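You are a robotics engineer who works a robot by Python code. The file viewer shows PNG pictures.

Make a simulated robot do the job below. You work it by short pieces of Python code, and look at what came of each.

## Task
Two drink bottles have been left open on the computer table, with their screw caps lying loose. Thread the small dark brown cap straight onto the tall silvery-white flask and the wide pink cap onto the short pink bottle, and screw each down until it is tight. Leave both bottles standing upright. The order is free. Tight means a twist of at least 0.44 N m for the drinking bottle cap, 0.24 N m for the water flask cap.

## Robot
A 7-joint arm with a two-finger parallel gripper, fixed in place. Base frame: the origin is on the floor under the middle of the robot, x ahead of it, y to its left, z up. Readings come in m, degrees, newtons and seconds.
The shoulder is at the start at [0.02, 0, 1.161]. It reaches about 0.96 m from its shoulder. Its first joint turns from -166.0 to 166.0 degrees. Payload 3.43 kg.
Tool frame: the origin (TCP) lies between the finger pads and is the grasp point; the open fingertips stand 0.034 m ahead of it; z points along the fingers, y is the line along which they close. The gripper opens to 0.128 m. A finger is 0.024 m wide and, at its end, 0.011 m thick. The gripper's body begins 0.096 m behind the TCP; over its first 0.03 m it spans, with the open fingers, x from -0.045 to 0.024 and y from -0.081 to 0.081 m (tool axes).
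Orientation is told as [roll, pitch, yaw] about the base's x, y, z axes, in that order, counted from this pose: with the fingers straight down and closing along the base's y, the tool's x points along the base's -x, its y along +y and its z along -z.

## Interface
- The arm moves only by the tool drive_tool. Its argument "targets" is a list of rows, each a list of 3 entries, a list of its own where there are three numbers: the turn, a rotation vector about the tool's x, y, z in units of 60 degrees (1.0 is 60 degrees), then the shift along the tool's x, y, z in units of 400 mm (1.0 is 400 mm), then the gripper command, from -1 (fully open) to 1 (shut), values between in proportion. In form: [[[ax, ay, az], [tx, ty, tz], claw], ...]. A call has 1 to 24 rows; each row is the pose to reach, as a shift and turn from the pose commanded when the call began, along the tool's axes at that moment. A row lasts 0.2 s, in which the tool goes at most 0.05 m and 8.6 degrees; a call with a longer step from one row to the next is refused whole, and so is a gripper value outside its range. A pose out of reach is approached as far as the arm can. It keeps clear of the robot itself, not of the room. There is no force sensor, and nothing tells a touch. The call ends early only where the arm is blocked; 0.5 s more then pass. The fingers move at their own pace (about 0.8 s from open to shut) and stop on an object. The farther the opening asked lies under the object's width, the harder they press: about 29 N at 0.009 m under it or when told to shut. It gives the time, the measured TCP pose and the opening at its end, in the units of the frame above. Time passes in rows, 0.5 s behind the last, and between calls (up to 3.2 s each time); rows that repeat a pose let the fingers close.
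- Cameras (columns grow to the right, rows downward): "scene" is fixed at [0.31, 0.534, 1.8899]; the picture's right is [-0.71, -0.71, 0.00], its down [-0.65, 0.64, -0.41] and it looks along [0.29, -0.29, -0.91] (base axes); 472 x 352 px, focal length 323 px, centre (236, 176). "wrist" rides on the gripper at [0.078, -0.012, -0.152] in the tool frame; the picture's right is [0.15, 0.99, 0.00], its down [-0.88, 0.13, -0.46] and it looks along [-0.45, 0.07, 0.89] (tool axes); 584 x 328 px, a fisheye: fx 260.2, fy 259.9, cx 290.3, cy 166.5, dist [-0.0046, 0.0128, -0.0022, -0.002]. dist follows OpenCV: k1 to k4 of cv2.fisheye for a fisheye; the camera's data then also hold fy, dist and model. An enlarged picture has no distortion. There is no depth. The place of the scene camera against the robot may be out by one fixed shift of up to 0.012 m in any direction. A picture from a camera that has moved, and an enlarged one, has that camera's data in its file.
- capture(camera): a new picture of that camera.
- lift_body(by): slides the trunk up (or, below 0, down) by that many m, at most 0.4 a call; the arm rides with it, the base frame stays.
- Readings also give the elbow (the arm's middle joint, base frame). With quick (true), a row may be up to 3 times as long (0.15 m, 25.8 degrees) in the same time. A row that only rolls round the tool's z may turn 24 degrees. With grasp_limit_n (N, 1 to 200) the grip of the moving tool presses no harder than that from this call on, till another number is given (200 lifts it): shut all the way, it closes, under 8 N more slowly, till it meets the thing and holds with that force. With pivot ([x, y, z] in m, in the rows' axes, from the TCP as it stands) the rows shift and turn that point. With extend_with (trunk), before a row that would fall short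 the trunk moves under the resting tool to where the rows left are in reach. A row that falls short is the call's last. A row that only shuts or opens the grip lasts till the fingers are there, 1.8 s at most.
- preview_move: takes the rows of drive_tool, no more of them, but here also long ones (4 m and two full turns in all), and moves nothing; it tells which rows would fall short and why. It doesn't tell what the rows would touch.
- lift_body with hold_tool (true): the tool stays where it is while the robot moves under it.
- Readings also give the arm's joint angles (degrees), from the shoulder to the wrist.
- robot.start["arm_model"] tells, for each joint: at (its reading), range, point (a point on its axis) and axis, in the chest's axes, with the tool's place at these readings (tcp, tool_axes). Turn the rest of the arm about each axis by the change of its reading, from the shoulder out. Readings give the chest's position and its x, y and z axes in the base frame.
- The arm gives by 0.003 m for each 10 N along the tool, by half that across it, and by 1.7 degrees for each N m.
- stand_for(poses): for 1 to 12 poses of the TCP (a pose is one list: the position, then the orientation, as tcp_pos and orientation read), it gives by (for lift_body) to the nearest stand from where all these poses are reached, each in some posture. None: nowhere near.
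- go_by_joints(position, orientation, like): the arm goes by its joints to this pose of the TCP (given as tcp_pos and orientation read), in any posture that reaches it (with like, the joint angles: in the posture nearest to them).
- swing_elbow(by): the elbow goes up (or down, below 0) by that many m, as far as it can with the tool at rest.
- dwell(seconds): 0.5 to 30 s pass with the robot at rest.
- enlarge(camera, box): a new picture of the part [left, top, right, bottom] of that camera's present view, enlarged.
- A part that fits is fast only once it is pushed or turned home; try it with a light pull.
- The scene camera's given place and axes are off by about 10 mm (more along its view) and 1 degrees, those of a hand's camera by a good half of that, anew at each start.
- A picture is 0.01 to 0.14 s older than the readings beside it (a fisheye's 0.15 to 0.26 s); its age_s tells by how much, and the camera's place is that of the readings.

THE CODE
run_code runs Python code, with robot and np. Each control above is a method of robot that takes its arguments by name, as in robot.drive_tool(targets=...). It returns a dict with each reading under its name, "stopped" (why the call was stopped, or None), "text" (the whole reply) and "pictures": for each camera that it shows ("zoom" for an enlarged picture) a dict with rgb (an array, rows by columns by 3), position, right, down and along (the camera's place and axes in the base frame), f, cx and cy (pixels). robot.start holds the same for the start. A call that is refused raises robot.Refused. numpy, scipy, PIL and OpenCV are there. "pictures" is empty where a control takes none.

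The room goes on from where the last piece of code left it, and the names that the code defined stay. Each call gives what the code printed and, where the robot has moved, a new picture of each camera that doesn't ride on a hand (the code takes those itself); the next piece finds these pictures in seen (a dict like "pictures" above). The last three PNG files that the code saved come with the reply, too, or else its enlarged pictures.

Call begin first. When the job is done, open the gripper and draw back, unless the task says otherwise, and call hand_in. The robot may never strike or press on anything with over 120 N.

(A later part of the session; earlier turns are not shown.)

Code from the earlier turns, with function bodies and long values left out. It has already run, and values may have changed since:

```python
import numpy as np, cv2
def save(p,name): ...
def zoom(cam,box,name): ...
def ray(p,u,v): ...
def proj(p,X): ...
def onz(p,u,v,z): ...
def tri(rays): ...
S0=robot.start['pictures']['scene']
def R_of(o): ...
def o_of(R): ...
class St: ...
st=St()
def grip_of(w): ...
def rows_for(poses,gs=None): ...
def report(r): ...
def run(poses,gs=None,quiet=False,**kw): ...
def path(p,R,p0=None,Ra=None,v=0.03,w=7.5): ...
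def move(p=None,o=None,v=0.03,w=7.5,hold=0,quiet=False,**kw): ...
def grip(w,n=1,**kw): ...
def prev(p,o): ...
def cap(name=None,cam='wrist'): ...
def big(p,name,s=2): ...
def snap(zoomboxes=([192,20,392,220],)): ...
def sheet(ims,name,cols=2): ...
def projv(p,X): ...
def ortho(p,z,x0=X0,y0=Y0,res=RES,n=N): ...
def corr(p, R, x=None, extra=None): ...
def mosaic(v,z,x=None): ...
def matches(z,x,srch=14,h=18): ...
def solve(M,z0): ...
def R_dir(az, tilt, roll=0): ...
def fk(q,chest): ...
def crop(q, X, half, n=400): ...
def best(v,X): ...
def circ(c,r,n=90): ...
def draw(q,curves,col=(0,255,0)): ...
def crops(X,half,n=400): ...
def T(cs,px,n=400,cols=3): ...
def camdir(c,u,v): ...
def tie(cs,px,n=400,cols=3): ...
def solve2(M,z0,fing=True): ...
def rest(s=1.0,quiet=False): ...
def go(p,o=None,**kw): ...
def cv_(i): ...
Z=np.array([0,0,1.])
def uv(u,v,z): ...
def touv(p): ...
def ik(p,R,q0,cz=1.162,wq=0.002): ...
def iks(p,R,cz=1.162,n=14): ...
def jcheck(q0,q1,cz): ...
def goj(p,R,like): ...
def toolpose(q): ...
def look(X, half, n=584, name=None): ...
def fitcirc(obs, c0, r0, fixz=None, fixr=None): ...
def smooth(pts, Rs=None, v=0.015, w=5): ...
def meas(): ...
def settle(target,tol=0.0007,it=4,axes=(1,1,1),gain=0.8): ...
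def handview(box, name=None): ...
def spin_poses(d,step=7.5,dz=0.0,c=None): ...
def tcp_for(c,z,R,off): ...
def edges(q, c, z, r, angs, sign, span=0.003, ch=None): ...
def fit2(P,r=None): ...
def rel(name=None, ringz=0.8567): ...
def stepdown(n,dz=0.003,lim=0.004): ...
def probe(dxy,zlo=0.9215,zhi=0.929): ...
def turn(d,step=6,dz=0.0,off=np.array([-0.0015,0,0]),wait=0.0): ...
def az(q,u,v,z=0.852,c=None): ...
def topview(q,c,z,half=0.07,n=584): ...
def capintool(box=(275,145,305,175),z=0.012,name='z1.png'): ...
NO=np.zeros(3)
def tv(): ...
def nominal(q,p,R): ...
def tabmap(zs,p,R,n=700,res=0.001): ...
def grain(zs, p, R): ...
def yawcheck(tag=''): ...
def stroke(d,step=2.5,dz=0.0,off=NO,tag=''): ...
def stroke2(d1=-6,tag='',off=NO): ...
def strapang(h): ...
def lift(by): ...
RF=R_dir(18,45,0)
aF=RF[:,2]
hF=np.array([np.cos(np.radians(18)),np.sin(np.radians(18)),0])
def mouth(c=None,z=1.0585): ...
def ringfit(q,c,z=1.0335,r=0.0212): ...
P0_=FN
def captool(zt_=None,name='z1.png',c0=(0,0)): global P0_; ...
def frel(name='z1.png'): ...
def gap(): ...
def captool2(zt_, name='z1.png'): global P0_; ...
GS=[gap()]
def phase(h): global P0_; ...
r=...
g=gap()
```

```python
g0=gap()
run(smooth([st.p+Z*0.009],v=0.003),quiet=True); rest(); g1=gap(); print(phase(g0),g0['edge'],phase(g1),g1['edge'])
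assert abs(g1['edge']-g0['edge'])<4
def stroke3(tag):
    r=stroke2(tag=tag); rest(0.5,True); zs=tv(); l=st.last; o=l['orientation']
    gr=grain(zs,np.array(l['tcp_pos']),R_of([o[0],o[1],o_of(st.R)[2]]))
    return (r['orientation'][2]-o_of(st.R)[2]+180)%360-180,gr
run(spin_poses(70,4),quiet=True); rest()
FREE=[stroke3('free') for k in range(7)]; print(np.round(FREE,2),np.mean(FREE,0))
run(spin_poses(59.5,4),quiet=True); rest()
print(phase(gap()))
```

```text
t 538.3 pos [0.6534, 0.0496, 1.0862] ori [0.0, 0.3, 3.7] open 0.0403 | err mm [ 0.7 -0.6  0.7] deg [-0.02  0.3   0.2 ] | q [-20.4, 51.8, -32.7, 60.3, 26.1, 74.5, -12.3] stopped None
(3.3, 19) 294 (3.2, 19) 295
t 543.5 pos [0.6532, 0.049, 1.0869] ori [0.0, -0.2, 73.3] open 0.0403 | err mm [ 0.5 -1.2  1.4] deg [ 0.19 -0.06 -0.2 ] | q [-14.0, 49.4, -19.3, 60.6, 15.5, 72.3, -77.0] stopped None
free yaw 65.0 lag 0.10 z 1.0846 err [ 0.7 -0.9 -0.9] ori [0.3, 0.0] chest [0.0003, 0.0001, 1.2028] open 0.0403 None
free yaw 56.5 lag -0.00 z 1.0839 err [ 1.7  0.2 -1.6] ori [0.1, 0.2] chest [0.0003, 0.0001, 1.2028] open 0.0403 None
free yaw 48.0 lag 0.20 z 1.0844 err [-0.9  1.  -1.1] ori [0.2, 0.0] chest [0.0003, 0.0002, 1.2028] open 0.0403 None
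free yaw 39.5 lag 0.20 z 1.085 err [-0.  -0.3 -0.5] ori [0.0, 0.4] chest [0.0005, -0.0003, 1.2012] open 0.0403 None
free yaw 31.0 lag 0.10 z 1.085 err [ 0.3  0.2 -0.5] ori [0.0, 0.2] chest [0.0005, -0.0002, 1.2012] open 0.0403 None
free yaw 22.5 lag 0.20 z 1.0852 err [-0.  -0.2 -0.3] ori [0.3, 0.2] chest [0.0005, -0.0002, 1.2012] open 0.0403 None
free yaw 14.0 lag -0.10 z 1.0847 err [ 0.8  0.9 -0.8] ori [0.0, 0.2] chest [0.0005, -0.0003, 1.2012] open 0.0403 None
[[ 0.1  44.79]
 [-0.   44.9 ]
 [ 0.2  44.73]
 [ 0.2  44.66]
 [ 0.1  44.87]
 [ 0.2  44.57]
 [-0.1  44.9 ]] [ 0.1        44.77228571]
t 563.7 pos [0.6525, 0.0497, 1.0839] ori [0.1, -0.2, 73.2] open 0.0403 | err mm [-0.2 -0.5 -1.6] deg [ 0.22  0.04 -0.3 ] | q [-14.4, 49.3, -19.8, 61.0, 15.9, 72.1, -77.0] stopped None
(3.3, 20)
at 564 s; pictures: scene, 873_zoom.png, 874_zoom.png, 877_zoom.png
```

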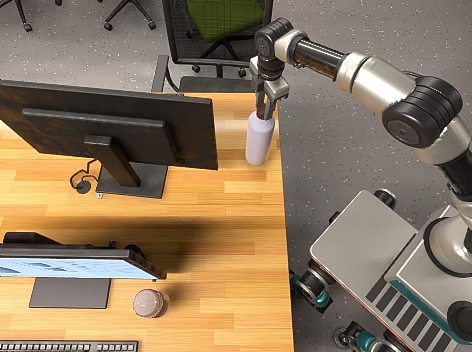

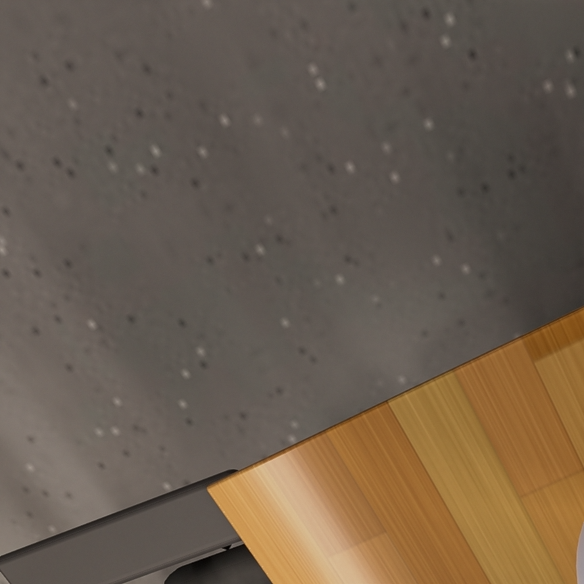

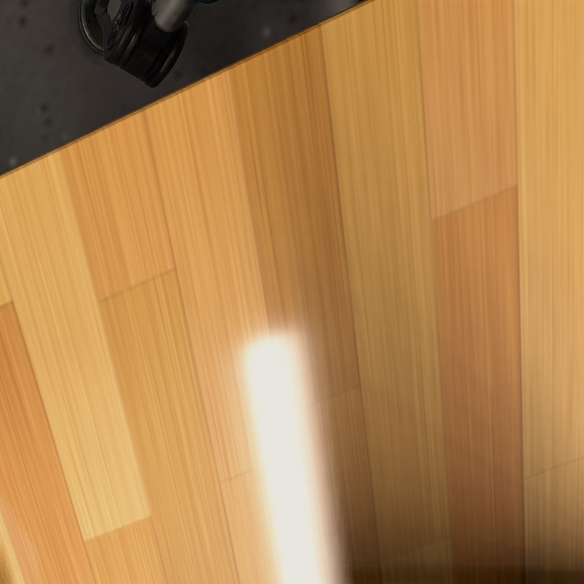

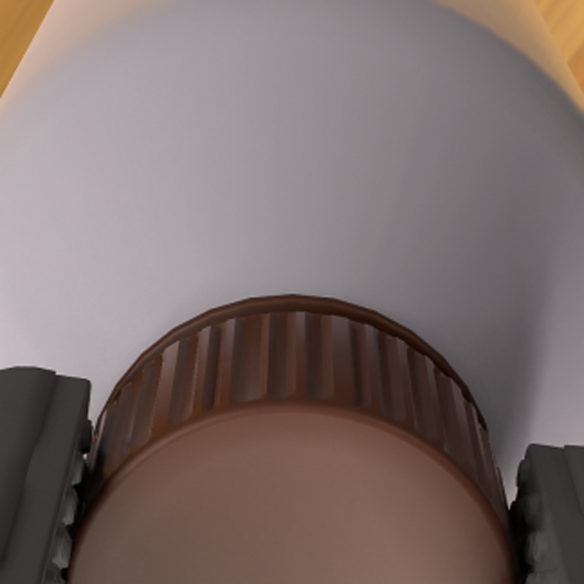

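```python
move([st.p[0],st.p[1],1.0765],v=0.002,quiet=True); rest(0.5)
move([st.p[0],st.p[1],1.066],v=0.003,quiet=True); r=rest(0.5)
move([st.p[0],st.p[1],1.0595],v=0.003,quiet=True); r=rest(0.5)
LOAD=[]
for k in range(6):
    if st.last['tcp_pos'][2]<1.074 or max(abs(np.array(st.last['orientation'][:2])))>1.5: break
    LOAD.append(stroke3('load')); g=gap(); print(phase(g),g['edge'])
move([st.p[0],st.p[1],1.0765],v=0.004,quiet=True); rest(0.5); g=gap(); print(phase(g),g['edge']); save(g,'z1.png')
dd=np.array(LOAD)-np.array(FREE[:len(LOAD)]); print(dd.round(2),dd.mean(0)/1.7)
```

```text
t 565.5 pos [0.6517, 0.0506, 1.0775] ori [0.1, -0.2, 73.2] open 0.0403 | err mm [-1.   0.4  1. ] deg [ 0.22  0.04 -0.3 ] | q [-14.3, 49.7, -19.6, 61.4, 15.9, 71.3, -77.1] stopped None
t 567.2 pos [0.6521, 0.0488, 1.0778] ori [-0.1, -0.3, 73.2] open 0.0403 | err mm [-0.6 -1.4 11.8] deg [ 0.26 -0.18 -0.3 ] | q [-14.2, 49.8, -19.5, 61.3, 15.9, 71.3, -77.0] stopped None
t 568.5 pos [0.6521, 0.0499, 1.0783] ori [0.0, -0.2, 73.2] open 0.0403 | err mm [-0.6 -0.3 18.8] deg [ 0.19 -0.06 -0.3 ] | q [-14.2, 50.0, -19.4, 60.9, 15.8, 71.4, -76.9] stopped None
load yaw 65.0 lag 1.10 z 1.0775 err [ 1.  0. 18.] ori [-0.3, -0.3] chest [-0.0031, -0.0003, 1.2022] open 0.0403 None
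(2.8, 19) 294
load yaw 56.5 lag 1.10 z 1.0789 err [ 1.4 -0.4 19.4] ori [-0.4, -0.5] chest [-0.003, -0.0003, 1.2022] open 0.0403 None
(2.6, 19) 294
load yaw 48.0 lag 0.60 z 1.0788 err [ 1.2 -0.6 19.3] ori [-0.3, -0.6] chest [-0.0031, -0.0002, 1.2022] open 0.0403 None
(1.7, 19) 293
load yaw 39.5 lag 0.90 z 1.0782 err [ 0.5 -0.5 18.7] ori [-0.2, -0.6] chest [-0.0029, -0.0003, 1.2022] open 0.0403 None
(1.1, 19) 293
load yaw 31.0 lag 0.70 z 1.0785 err [ 1.  1. 19.] ori [-0.3, -0.8] chest [-0.0017, -0.0002, 1.2005] open 0.0403 None
(0.8, 20) 292
load yaw 22.5 lag 1.00 z 1.0787 err [ 1.4  0.4 19.2] ori [-0.3, -1.0] chest [-0.0015, -0.0003, 1.2005] open 0.0403 None
(0.4, 19) 291
t 583.3 pos [0.6542, 0.049, 1.0781] ori [-0.2, -0.3, 22.7] open 0.0402 | err mm [ 1.5 -1.2  1.6] deg [-0.07 -0.35  0.2 ] | q [-19.5, 50.9, -29.8, 62.0, 23.9, 72.1, -30.6] stopped None
(0.5, 20) 292
[[ 1.   -0.83]
 [ 1.1  -0.93]
 [ 0.4  -0.3 ]
 [ 0.7  -0.48]
 [ 0.6  -0.58]
 [ 0.8  -0.66]] [ 0.45098039 -0.37039216]
at 583 s; pictures: scene, z1.png
```

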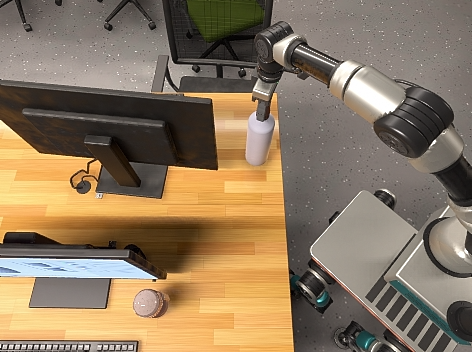

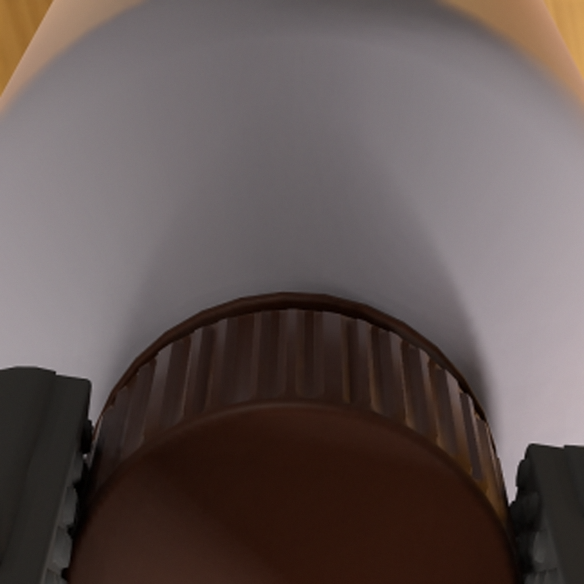

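```python
run(smooth([st.p+Z*0.008],v=0.003),quiet=True)
run(spin_poses(60,4),quiet=True); rest(0.8)
move([st.p[0],st.p[1],1.077],v=0.002,quiet=True); rest(0.5)
grip(0.046,n=2,quiet=True); grip(0.07,n=3,quiet=True); rest(0.5)
x=captool2(st.last['tcp_pos'][2]-1.064,'z1.png'); tpc,Rc_=toolpose(robot.capture(camera='wrist')['pictures']['wrist'])
FK2=((tpc+np.array(st.last['tcp_pos']))/2+Rc_@np.array([x[0],x[1],0]))[:2]; print(FK2)
run(smooth([st.p+Z*0.06],v=0.015),quiet=True)
go(st.p,[0,0,18]); grip(0.128,n=3,quiet=True)
go([0.612,0.037,1.146],RF)
lift(-0.21)
M2=look([FK2[0],FK2[1],1.04],0.05,name='z2.png')
```

```text
t 589.1 pos [0.6533, 0.0506, 1.0847] ori [0.1, 0.0, 82.5] open 0.0402 | err mm [0.6 0.4 0.2] deg [ 0.01  0.1  -0.  ] | q [-13.6, 49.4, -18.2, 60.5, 14.5, 72.1, -85.5] stopped None
t 590.8 pos [0.6522, 0.0501, 1.0778] ori [0.0, 0.0, 82.5] open 0.0402 | err mm [-0.5 -0.1  0.8] deg [ 0.  0. -0.] | q [-13.7, 49.4, -18.1, 61.6, 14.5, 70.9, -85.6] stopped None
t 593.1 pos [0.6533, 0.0486, 1.0773] ori [-0.1, 0.0, 82.5] open 0.0702 | err mm [ 0.6 -1.6  0.3] deg [-0.01 -0.1  -0.  ] | q [-13.6, 49.5, -18.0, 61.6, 14.5, 70.9, -85.6] stopped None
cap in tool mm [1.17 0.28] e 0.03
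[0.65202943 0.04772218]
t 598.4 pos [0.6521, 0.0503, 1.1368] ori [-0.3, -0.1, 18.1] open 0.0702 | err mm [-0.6  0.1 -0.2] deg [-0.25 -0.19  0.1 ] | q [-18.6, 48.6, -30.2, 56.0, 22.4, 80.1, -24.5] stopped None
t 602.5 pos [0.6128, 0.0379, 1.1466] ori [0.0, -45.1, 18.0] open 0.1276 | err mm [0.8 0.9 0.6] deg [ 0.03 -0.1   0.  ] | q [0.3, 17.2, -2.3, 115.2, 74.3, 15.4, -88.1] stopped None
t 606.1 pos [0.6127, 0.0377, 1.1471] ori [0.0, -45.1, 18.0] open 0.1276 | err mm [0.7 0.7 1.1] deg [ 0.03 -0.1   0.  ] | q [-15.7, 6.2, -19.8, 93.5, 26.6, 40.5, -35.3] stopped None
[-0.0003, -0.0003, 0.9921]
at 606 s; pictures: scene, z1.png, z2.png
```

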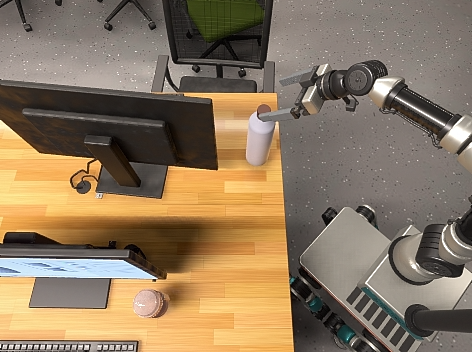

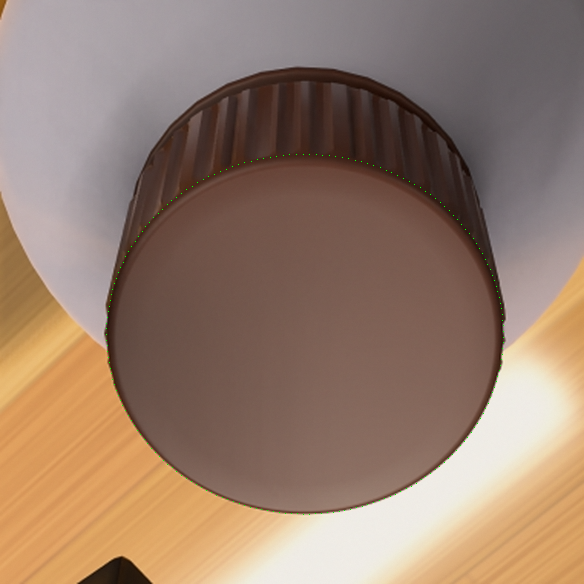

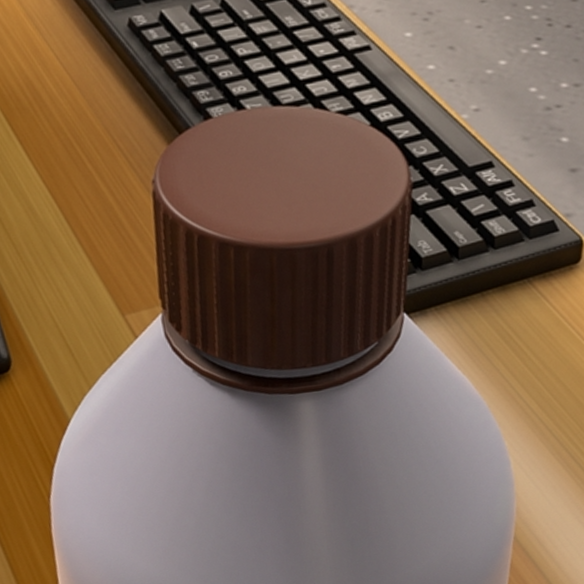

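```python
Xc=onz(M2,282,174,1.064); print(Xc)
FK2=(FK2+Xc[:2])/2; FK2[1]=Xc[1]
GF2=np.array([FK2[0],FK2[1],0.974])-hF*0.005
run(smooth([GF2-aF*0.055-hF*0.01,GF2],v=0.018),quiet=True); rest(); settle(GF2,it=2,tol=0.001)
big(cap(),'w1.png')
grip(0.096,n=3,quiet=True); grip(0.0,n=7,grasp_limit_n=8,quiet=True); grip(0.0,n=3,grasp_limit_n=200)
zgF=st.last['tcp_pos'][2]
HF0=handview([190,0,390,200])
run(smooth([st.p+Z*0.015],v=0.005),quiet=True); rest()
HF1=handview([190,0,390,200]); sheet([HF0['rgb'],HF1['rgb']],'s1.png')
```

```text
[0.65159318 0.04928905 1.064     ]
t 611.0 pos [0.6469, 0.0469, 0.9743] ori [0.0, -45.1, 18.0] open 0.1276 | err mm [-0.2 -0.8  0.3] deg [ 0.03 -0.1   0.  ] | q [-7.2, 19.0, -9.7, 105.8, 55.4, 19.9, -65.9] stopped None
settled: off target mm [-0.2 -0.8  0.3] cmd-target [0. 0. 0.] ori [0.0, -45.1, 18.0]
t 615.1 pos [0.6489, 0.0484, 0.9755] ori [0.0, -45.1, 18.0] open 0.0864 | err mm [1.8 0.7 1.5] deg [ 0.03 -0.1   0.  ] | q [-7.1, 19.0, -9.7, 105.8, 55.5, 19.9, -66.0] stopped None
t 617.7 pos [0.6481, 0.0488, 0.9893] ori [0.0, -45.0, 18.0] open 0.0864 | err mm [1.  1.1 0.3] deg [ 0. -0.  0.] | q [-9.1, 17.9, -11.9, 104.8, 51.5, 21.7, -61.5] stopped None
at 618 s; pictures: scene, w1.png, s1.png
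```

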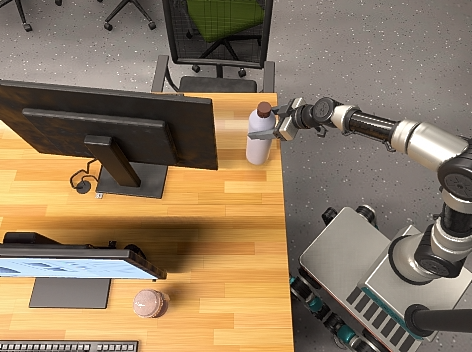

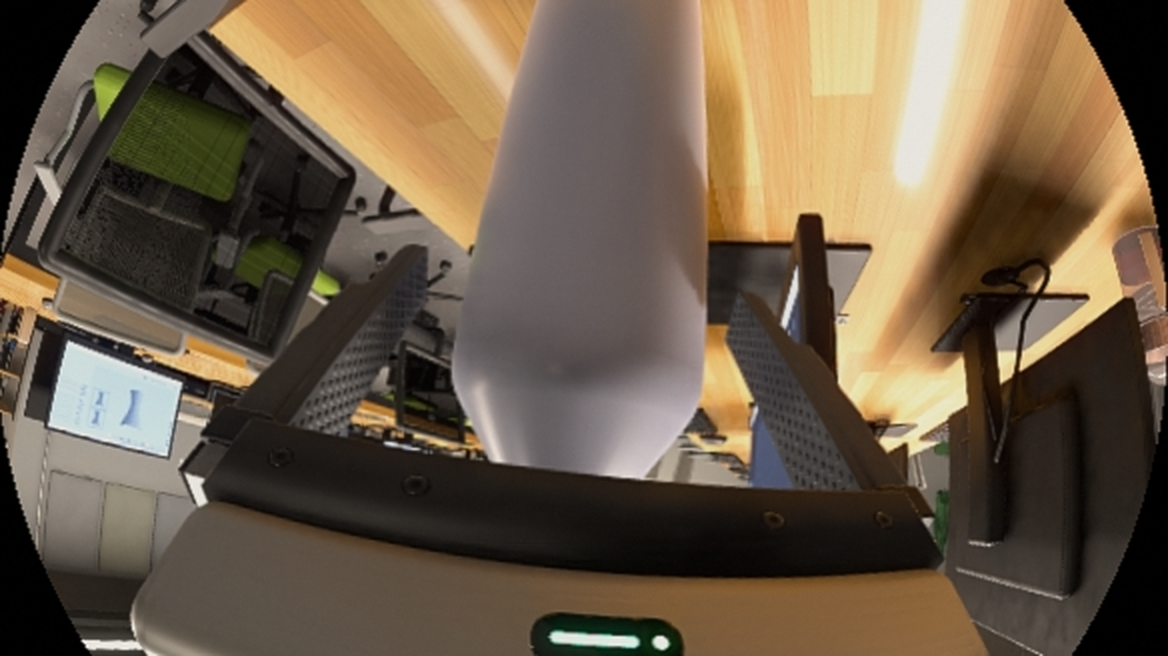

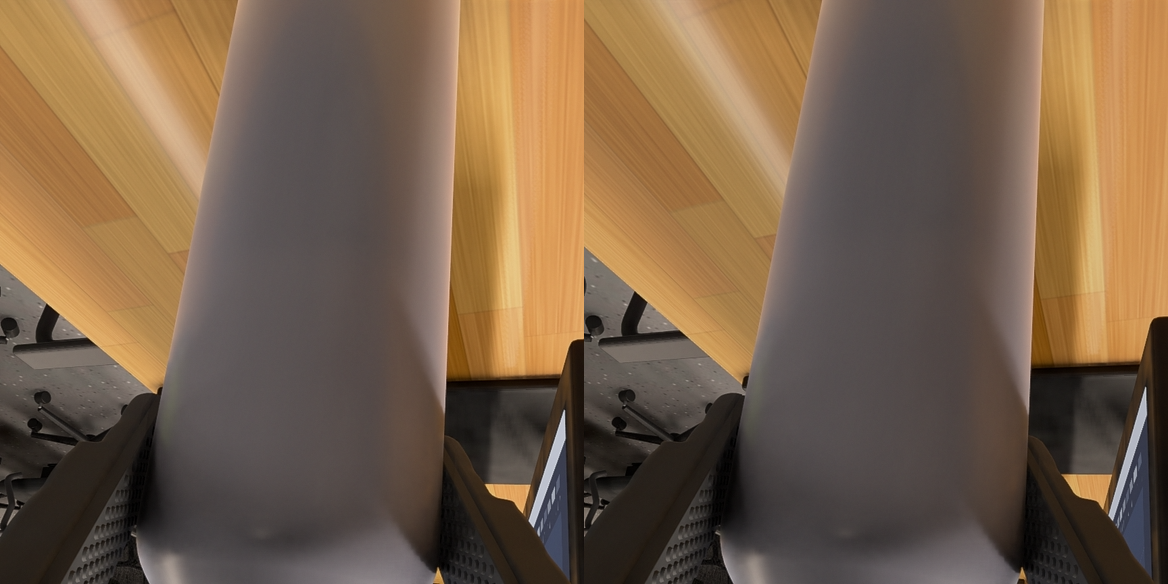

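```python
G4=np.array([0.796,0.0915,0])-hF*0.005
r=run(smooth([G4+Z*0.989],v=0.012),quiet=True); rest()
assert not r['stopped']
run(smooth([G4+Z*0.979],v=0.005),quiet=True)
stepdown(5,0.002,0.0022); rest(0.5)
HF2=handview([190,0,390,200]); sheet([HF0['rgb'],HF2['rgb']],'s1.png')
```

```text
t 623.7 pos [0.7911, 0.0903, 0.9903] ori [-0.1, -45.0, 18.0] open 0.0864 | err mm [-0.1  0.3  1.3] deg [-0.07 -0.02 -0.07] | q [-15.0, 41.5, -20.5, 68.0, 43.8, 33.8, -42.0] stopped None
cmd z 0.9770  pos [0.7915, 0.0885, 0.9781] err [ 0.3 -1.5  1.1] [0.0, -44.9, 18.0] 0.0864 None
cmd z 0.9750  pos [0.7924, 0.0885, 0.977] err [ 1.2 -1.5  2. ] [0.0, -44.9, 18.0] 0.0864 None
cmd z 0.9730  pos [0.7913, 0.0887, 0.9753] err [ 0.1 -1.3  2.3] [0.1, -45.1, 18.0] 0.0864 None
t 627.2 pos [0.7913, 0.0886, 0.9753] ori [0.1, -45.1, 18.0] open 0.0864 | err mm [ 0.1 -1.4  2.3] deg [ 0.1  -0.07  0.07] | q [-14.2, 41.7, -19.0, 69.9, 44.8, 31.6, -44.1] stopped None
at 627 s; pictures: scene, s1.png
```

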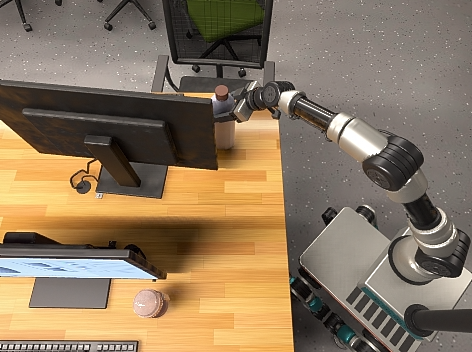

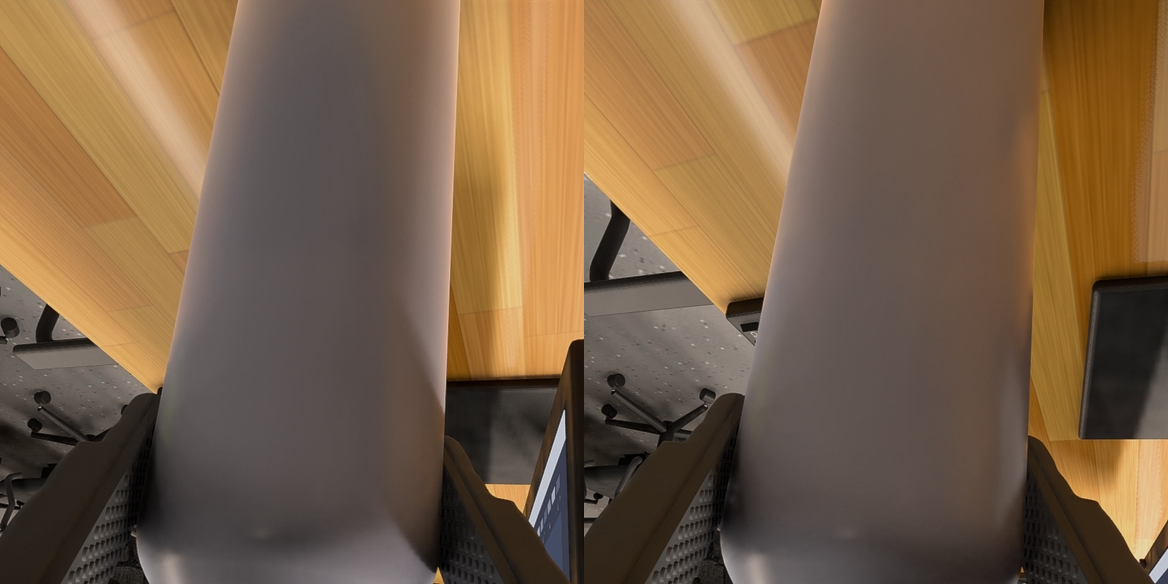

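```python
stepdown(1,0.001,0.01)
grip(0.091,n=2,quiet=True); grip(0.128,n=4,quiet=True); rest(0.5)
run(smooth([st.p-aF*0.06,st.p-hF*0.13+Z*0.08],v=0.02),quiet=True); rest()
Q0=look([0.796,0.091,1.035],0.05)
run(smooth([[0.56,0.03,1.15]],v=0.03),quiet=True); rest()
lift(0.17)
go([0.47,0.02,1.22],[0,-15,10])
sc=robot.capture(camera='scene')['pictures']['scene']
za=robot.enlarge(camera='scene',box=[170,70,290,190])['pictures']['zoom']; zb=robot.enlarge(camera='scene',box=[110,250,210,335])['pictures']['zoom']
sheet([Q0['rgb'],za['rgb']],'s1.png'); save(zb,'z2.png')
sheet([S0['rgb'],sc['rgb']],'s3.png')
```

```text
cmd z 0.9720  pos [0.7909, 0.0887, 0.9753] err [-0.3 -1.3  3.3] [0.0, -45.1, 18.0] 0.0864 None
t 631.2 pos [0.7895, 0.0888, 0.9735] ori [-0.1, -45.2, 18.1] open 0.1278 | err mm [-1.7 -1.2  1.5] deg [-0.01 -0.21  0.03] | q [-14.1, 41.9, -18.7, 70.1, 44.9, 31.2, -44.3] stopped None
t 635.4 pos [0.6679, 0.0495, 1.0542] ori [-0.1, -45.2, 18.1] open 0.1278 | err mm [ 0.3 -0.3  2.2] deg [-0.01 -0.21  0.03] | q [-15.2, 17.8, -19.6, 94.5, 40.5, 30.7, -47.7] stopped None
t 638.7 pos [0.5585, 0.0315, 1.1495] ori [-0.1, -45.2, 18.1] open 0.1278 | err mm [-1.5  1.5 -0.5] deg [-0.01 -0.21  0.03] | q [-19.1, -2.9, -21.9, 102.7, 22.2, 39.0, -33.4] stopped None
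t 641.7 pos [0.5595, 0.0294, 1.1486] ori [-0.2, -45.2, 18.1] open 0.1278 | err mm [-0.5 -0.6 -1.4] deg [-0.07 -0.23 -0.04] | q [-18.8, 6.6, -23.9, 122.3, 65.9, 19.8, -79.3] stopped None
[-0.0004, 0.0001, 1.1607]
t 644.4 pos [0.4705, 0.023, 1.2184] ori [-0.1, -14.9, 9.9] open 0.1278 | err mm [ 0.5  3.  -1.6] deg [-0.11  0.08 -0.13] | q [-29.9, 0.8, -28.6, 104.9, 2.9, 59.7, -9.7] stopped None
at 644 s; pictures: scene, s1.png, z2.png, s3.png
```

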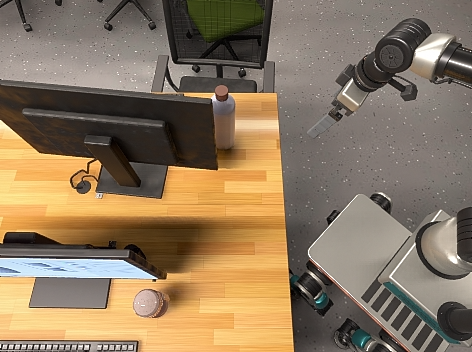

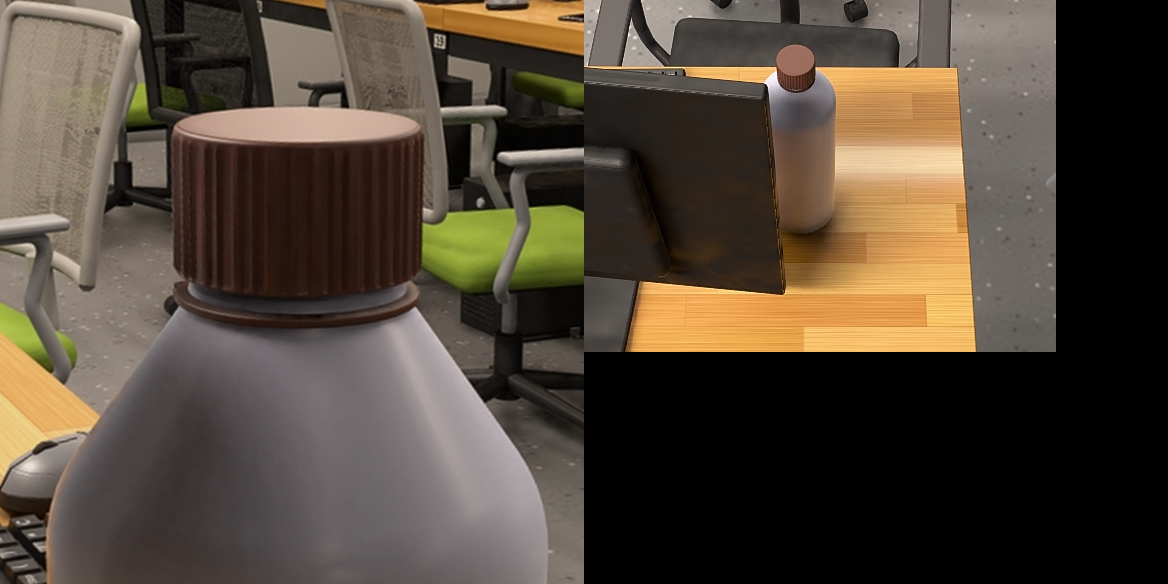

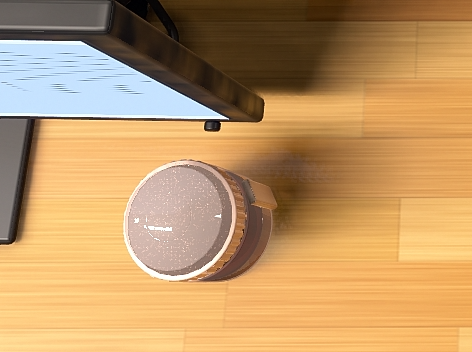

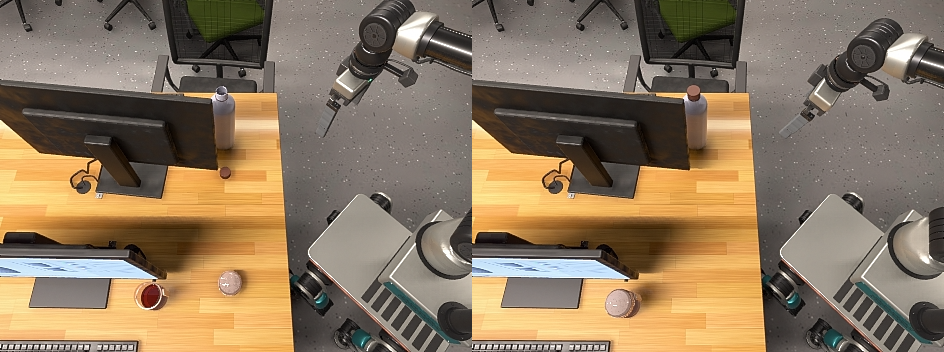

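Request:
hand_in()

```text
Handed in.
```

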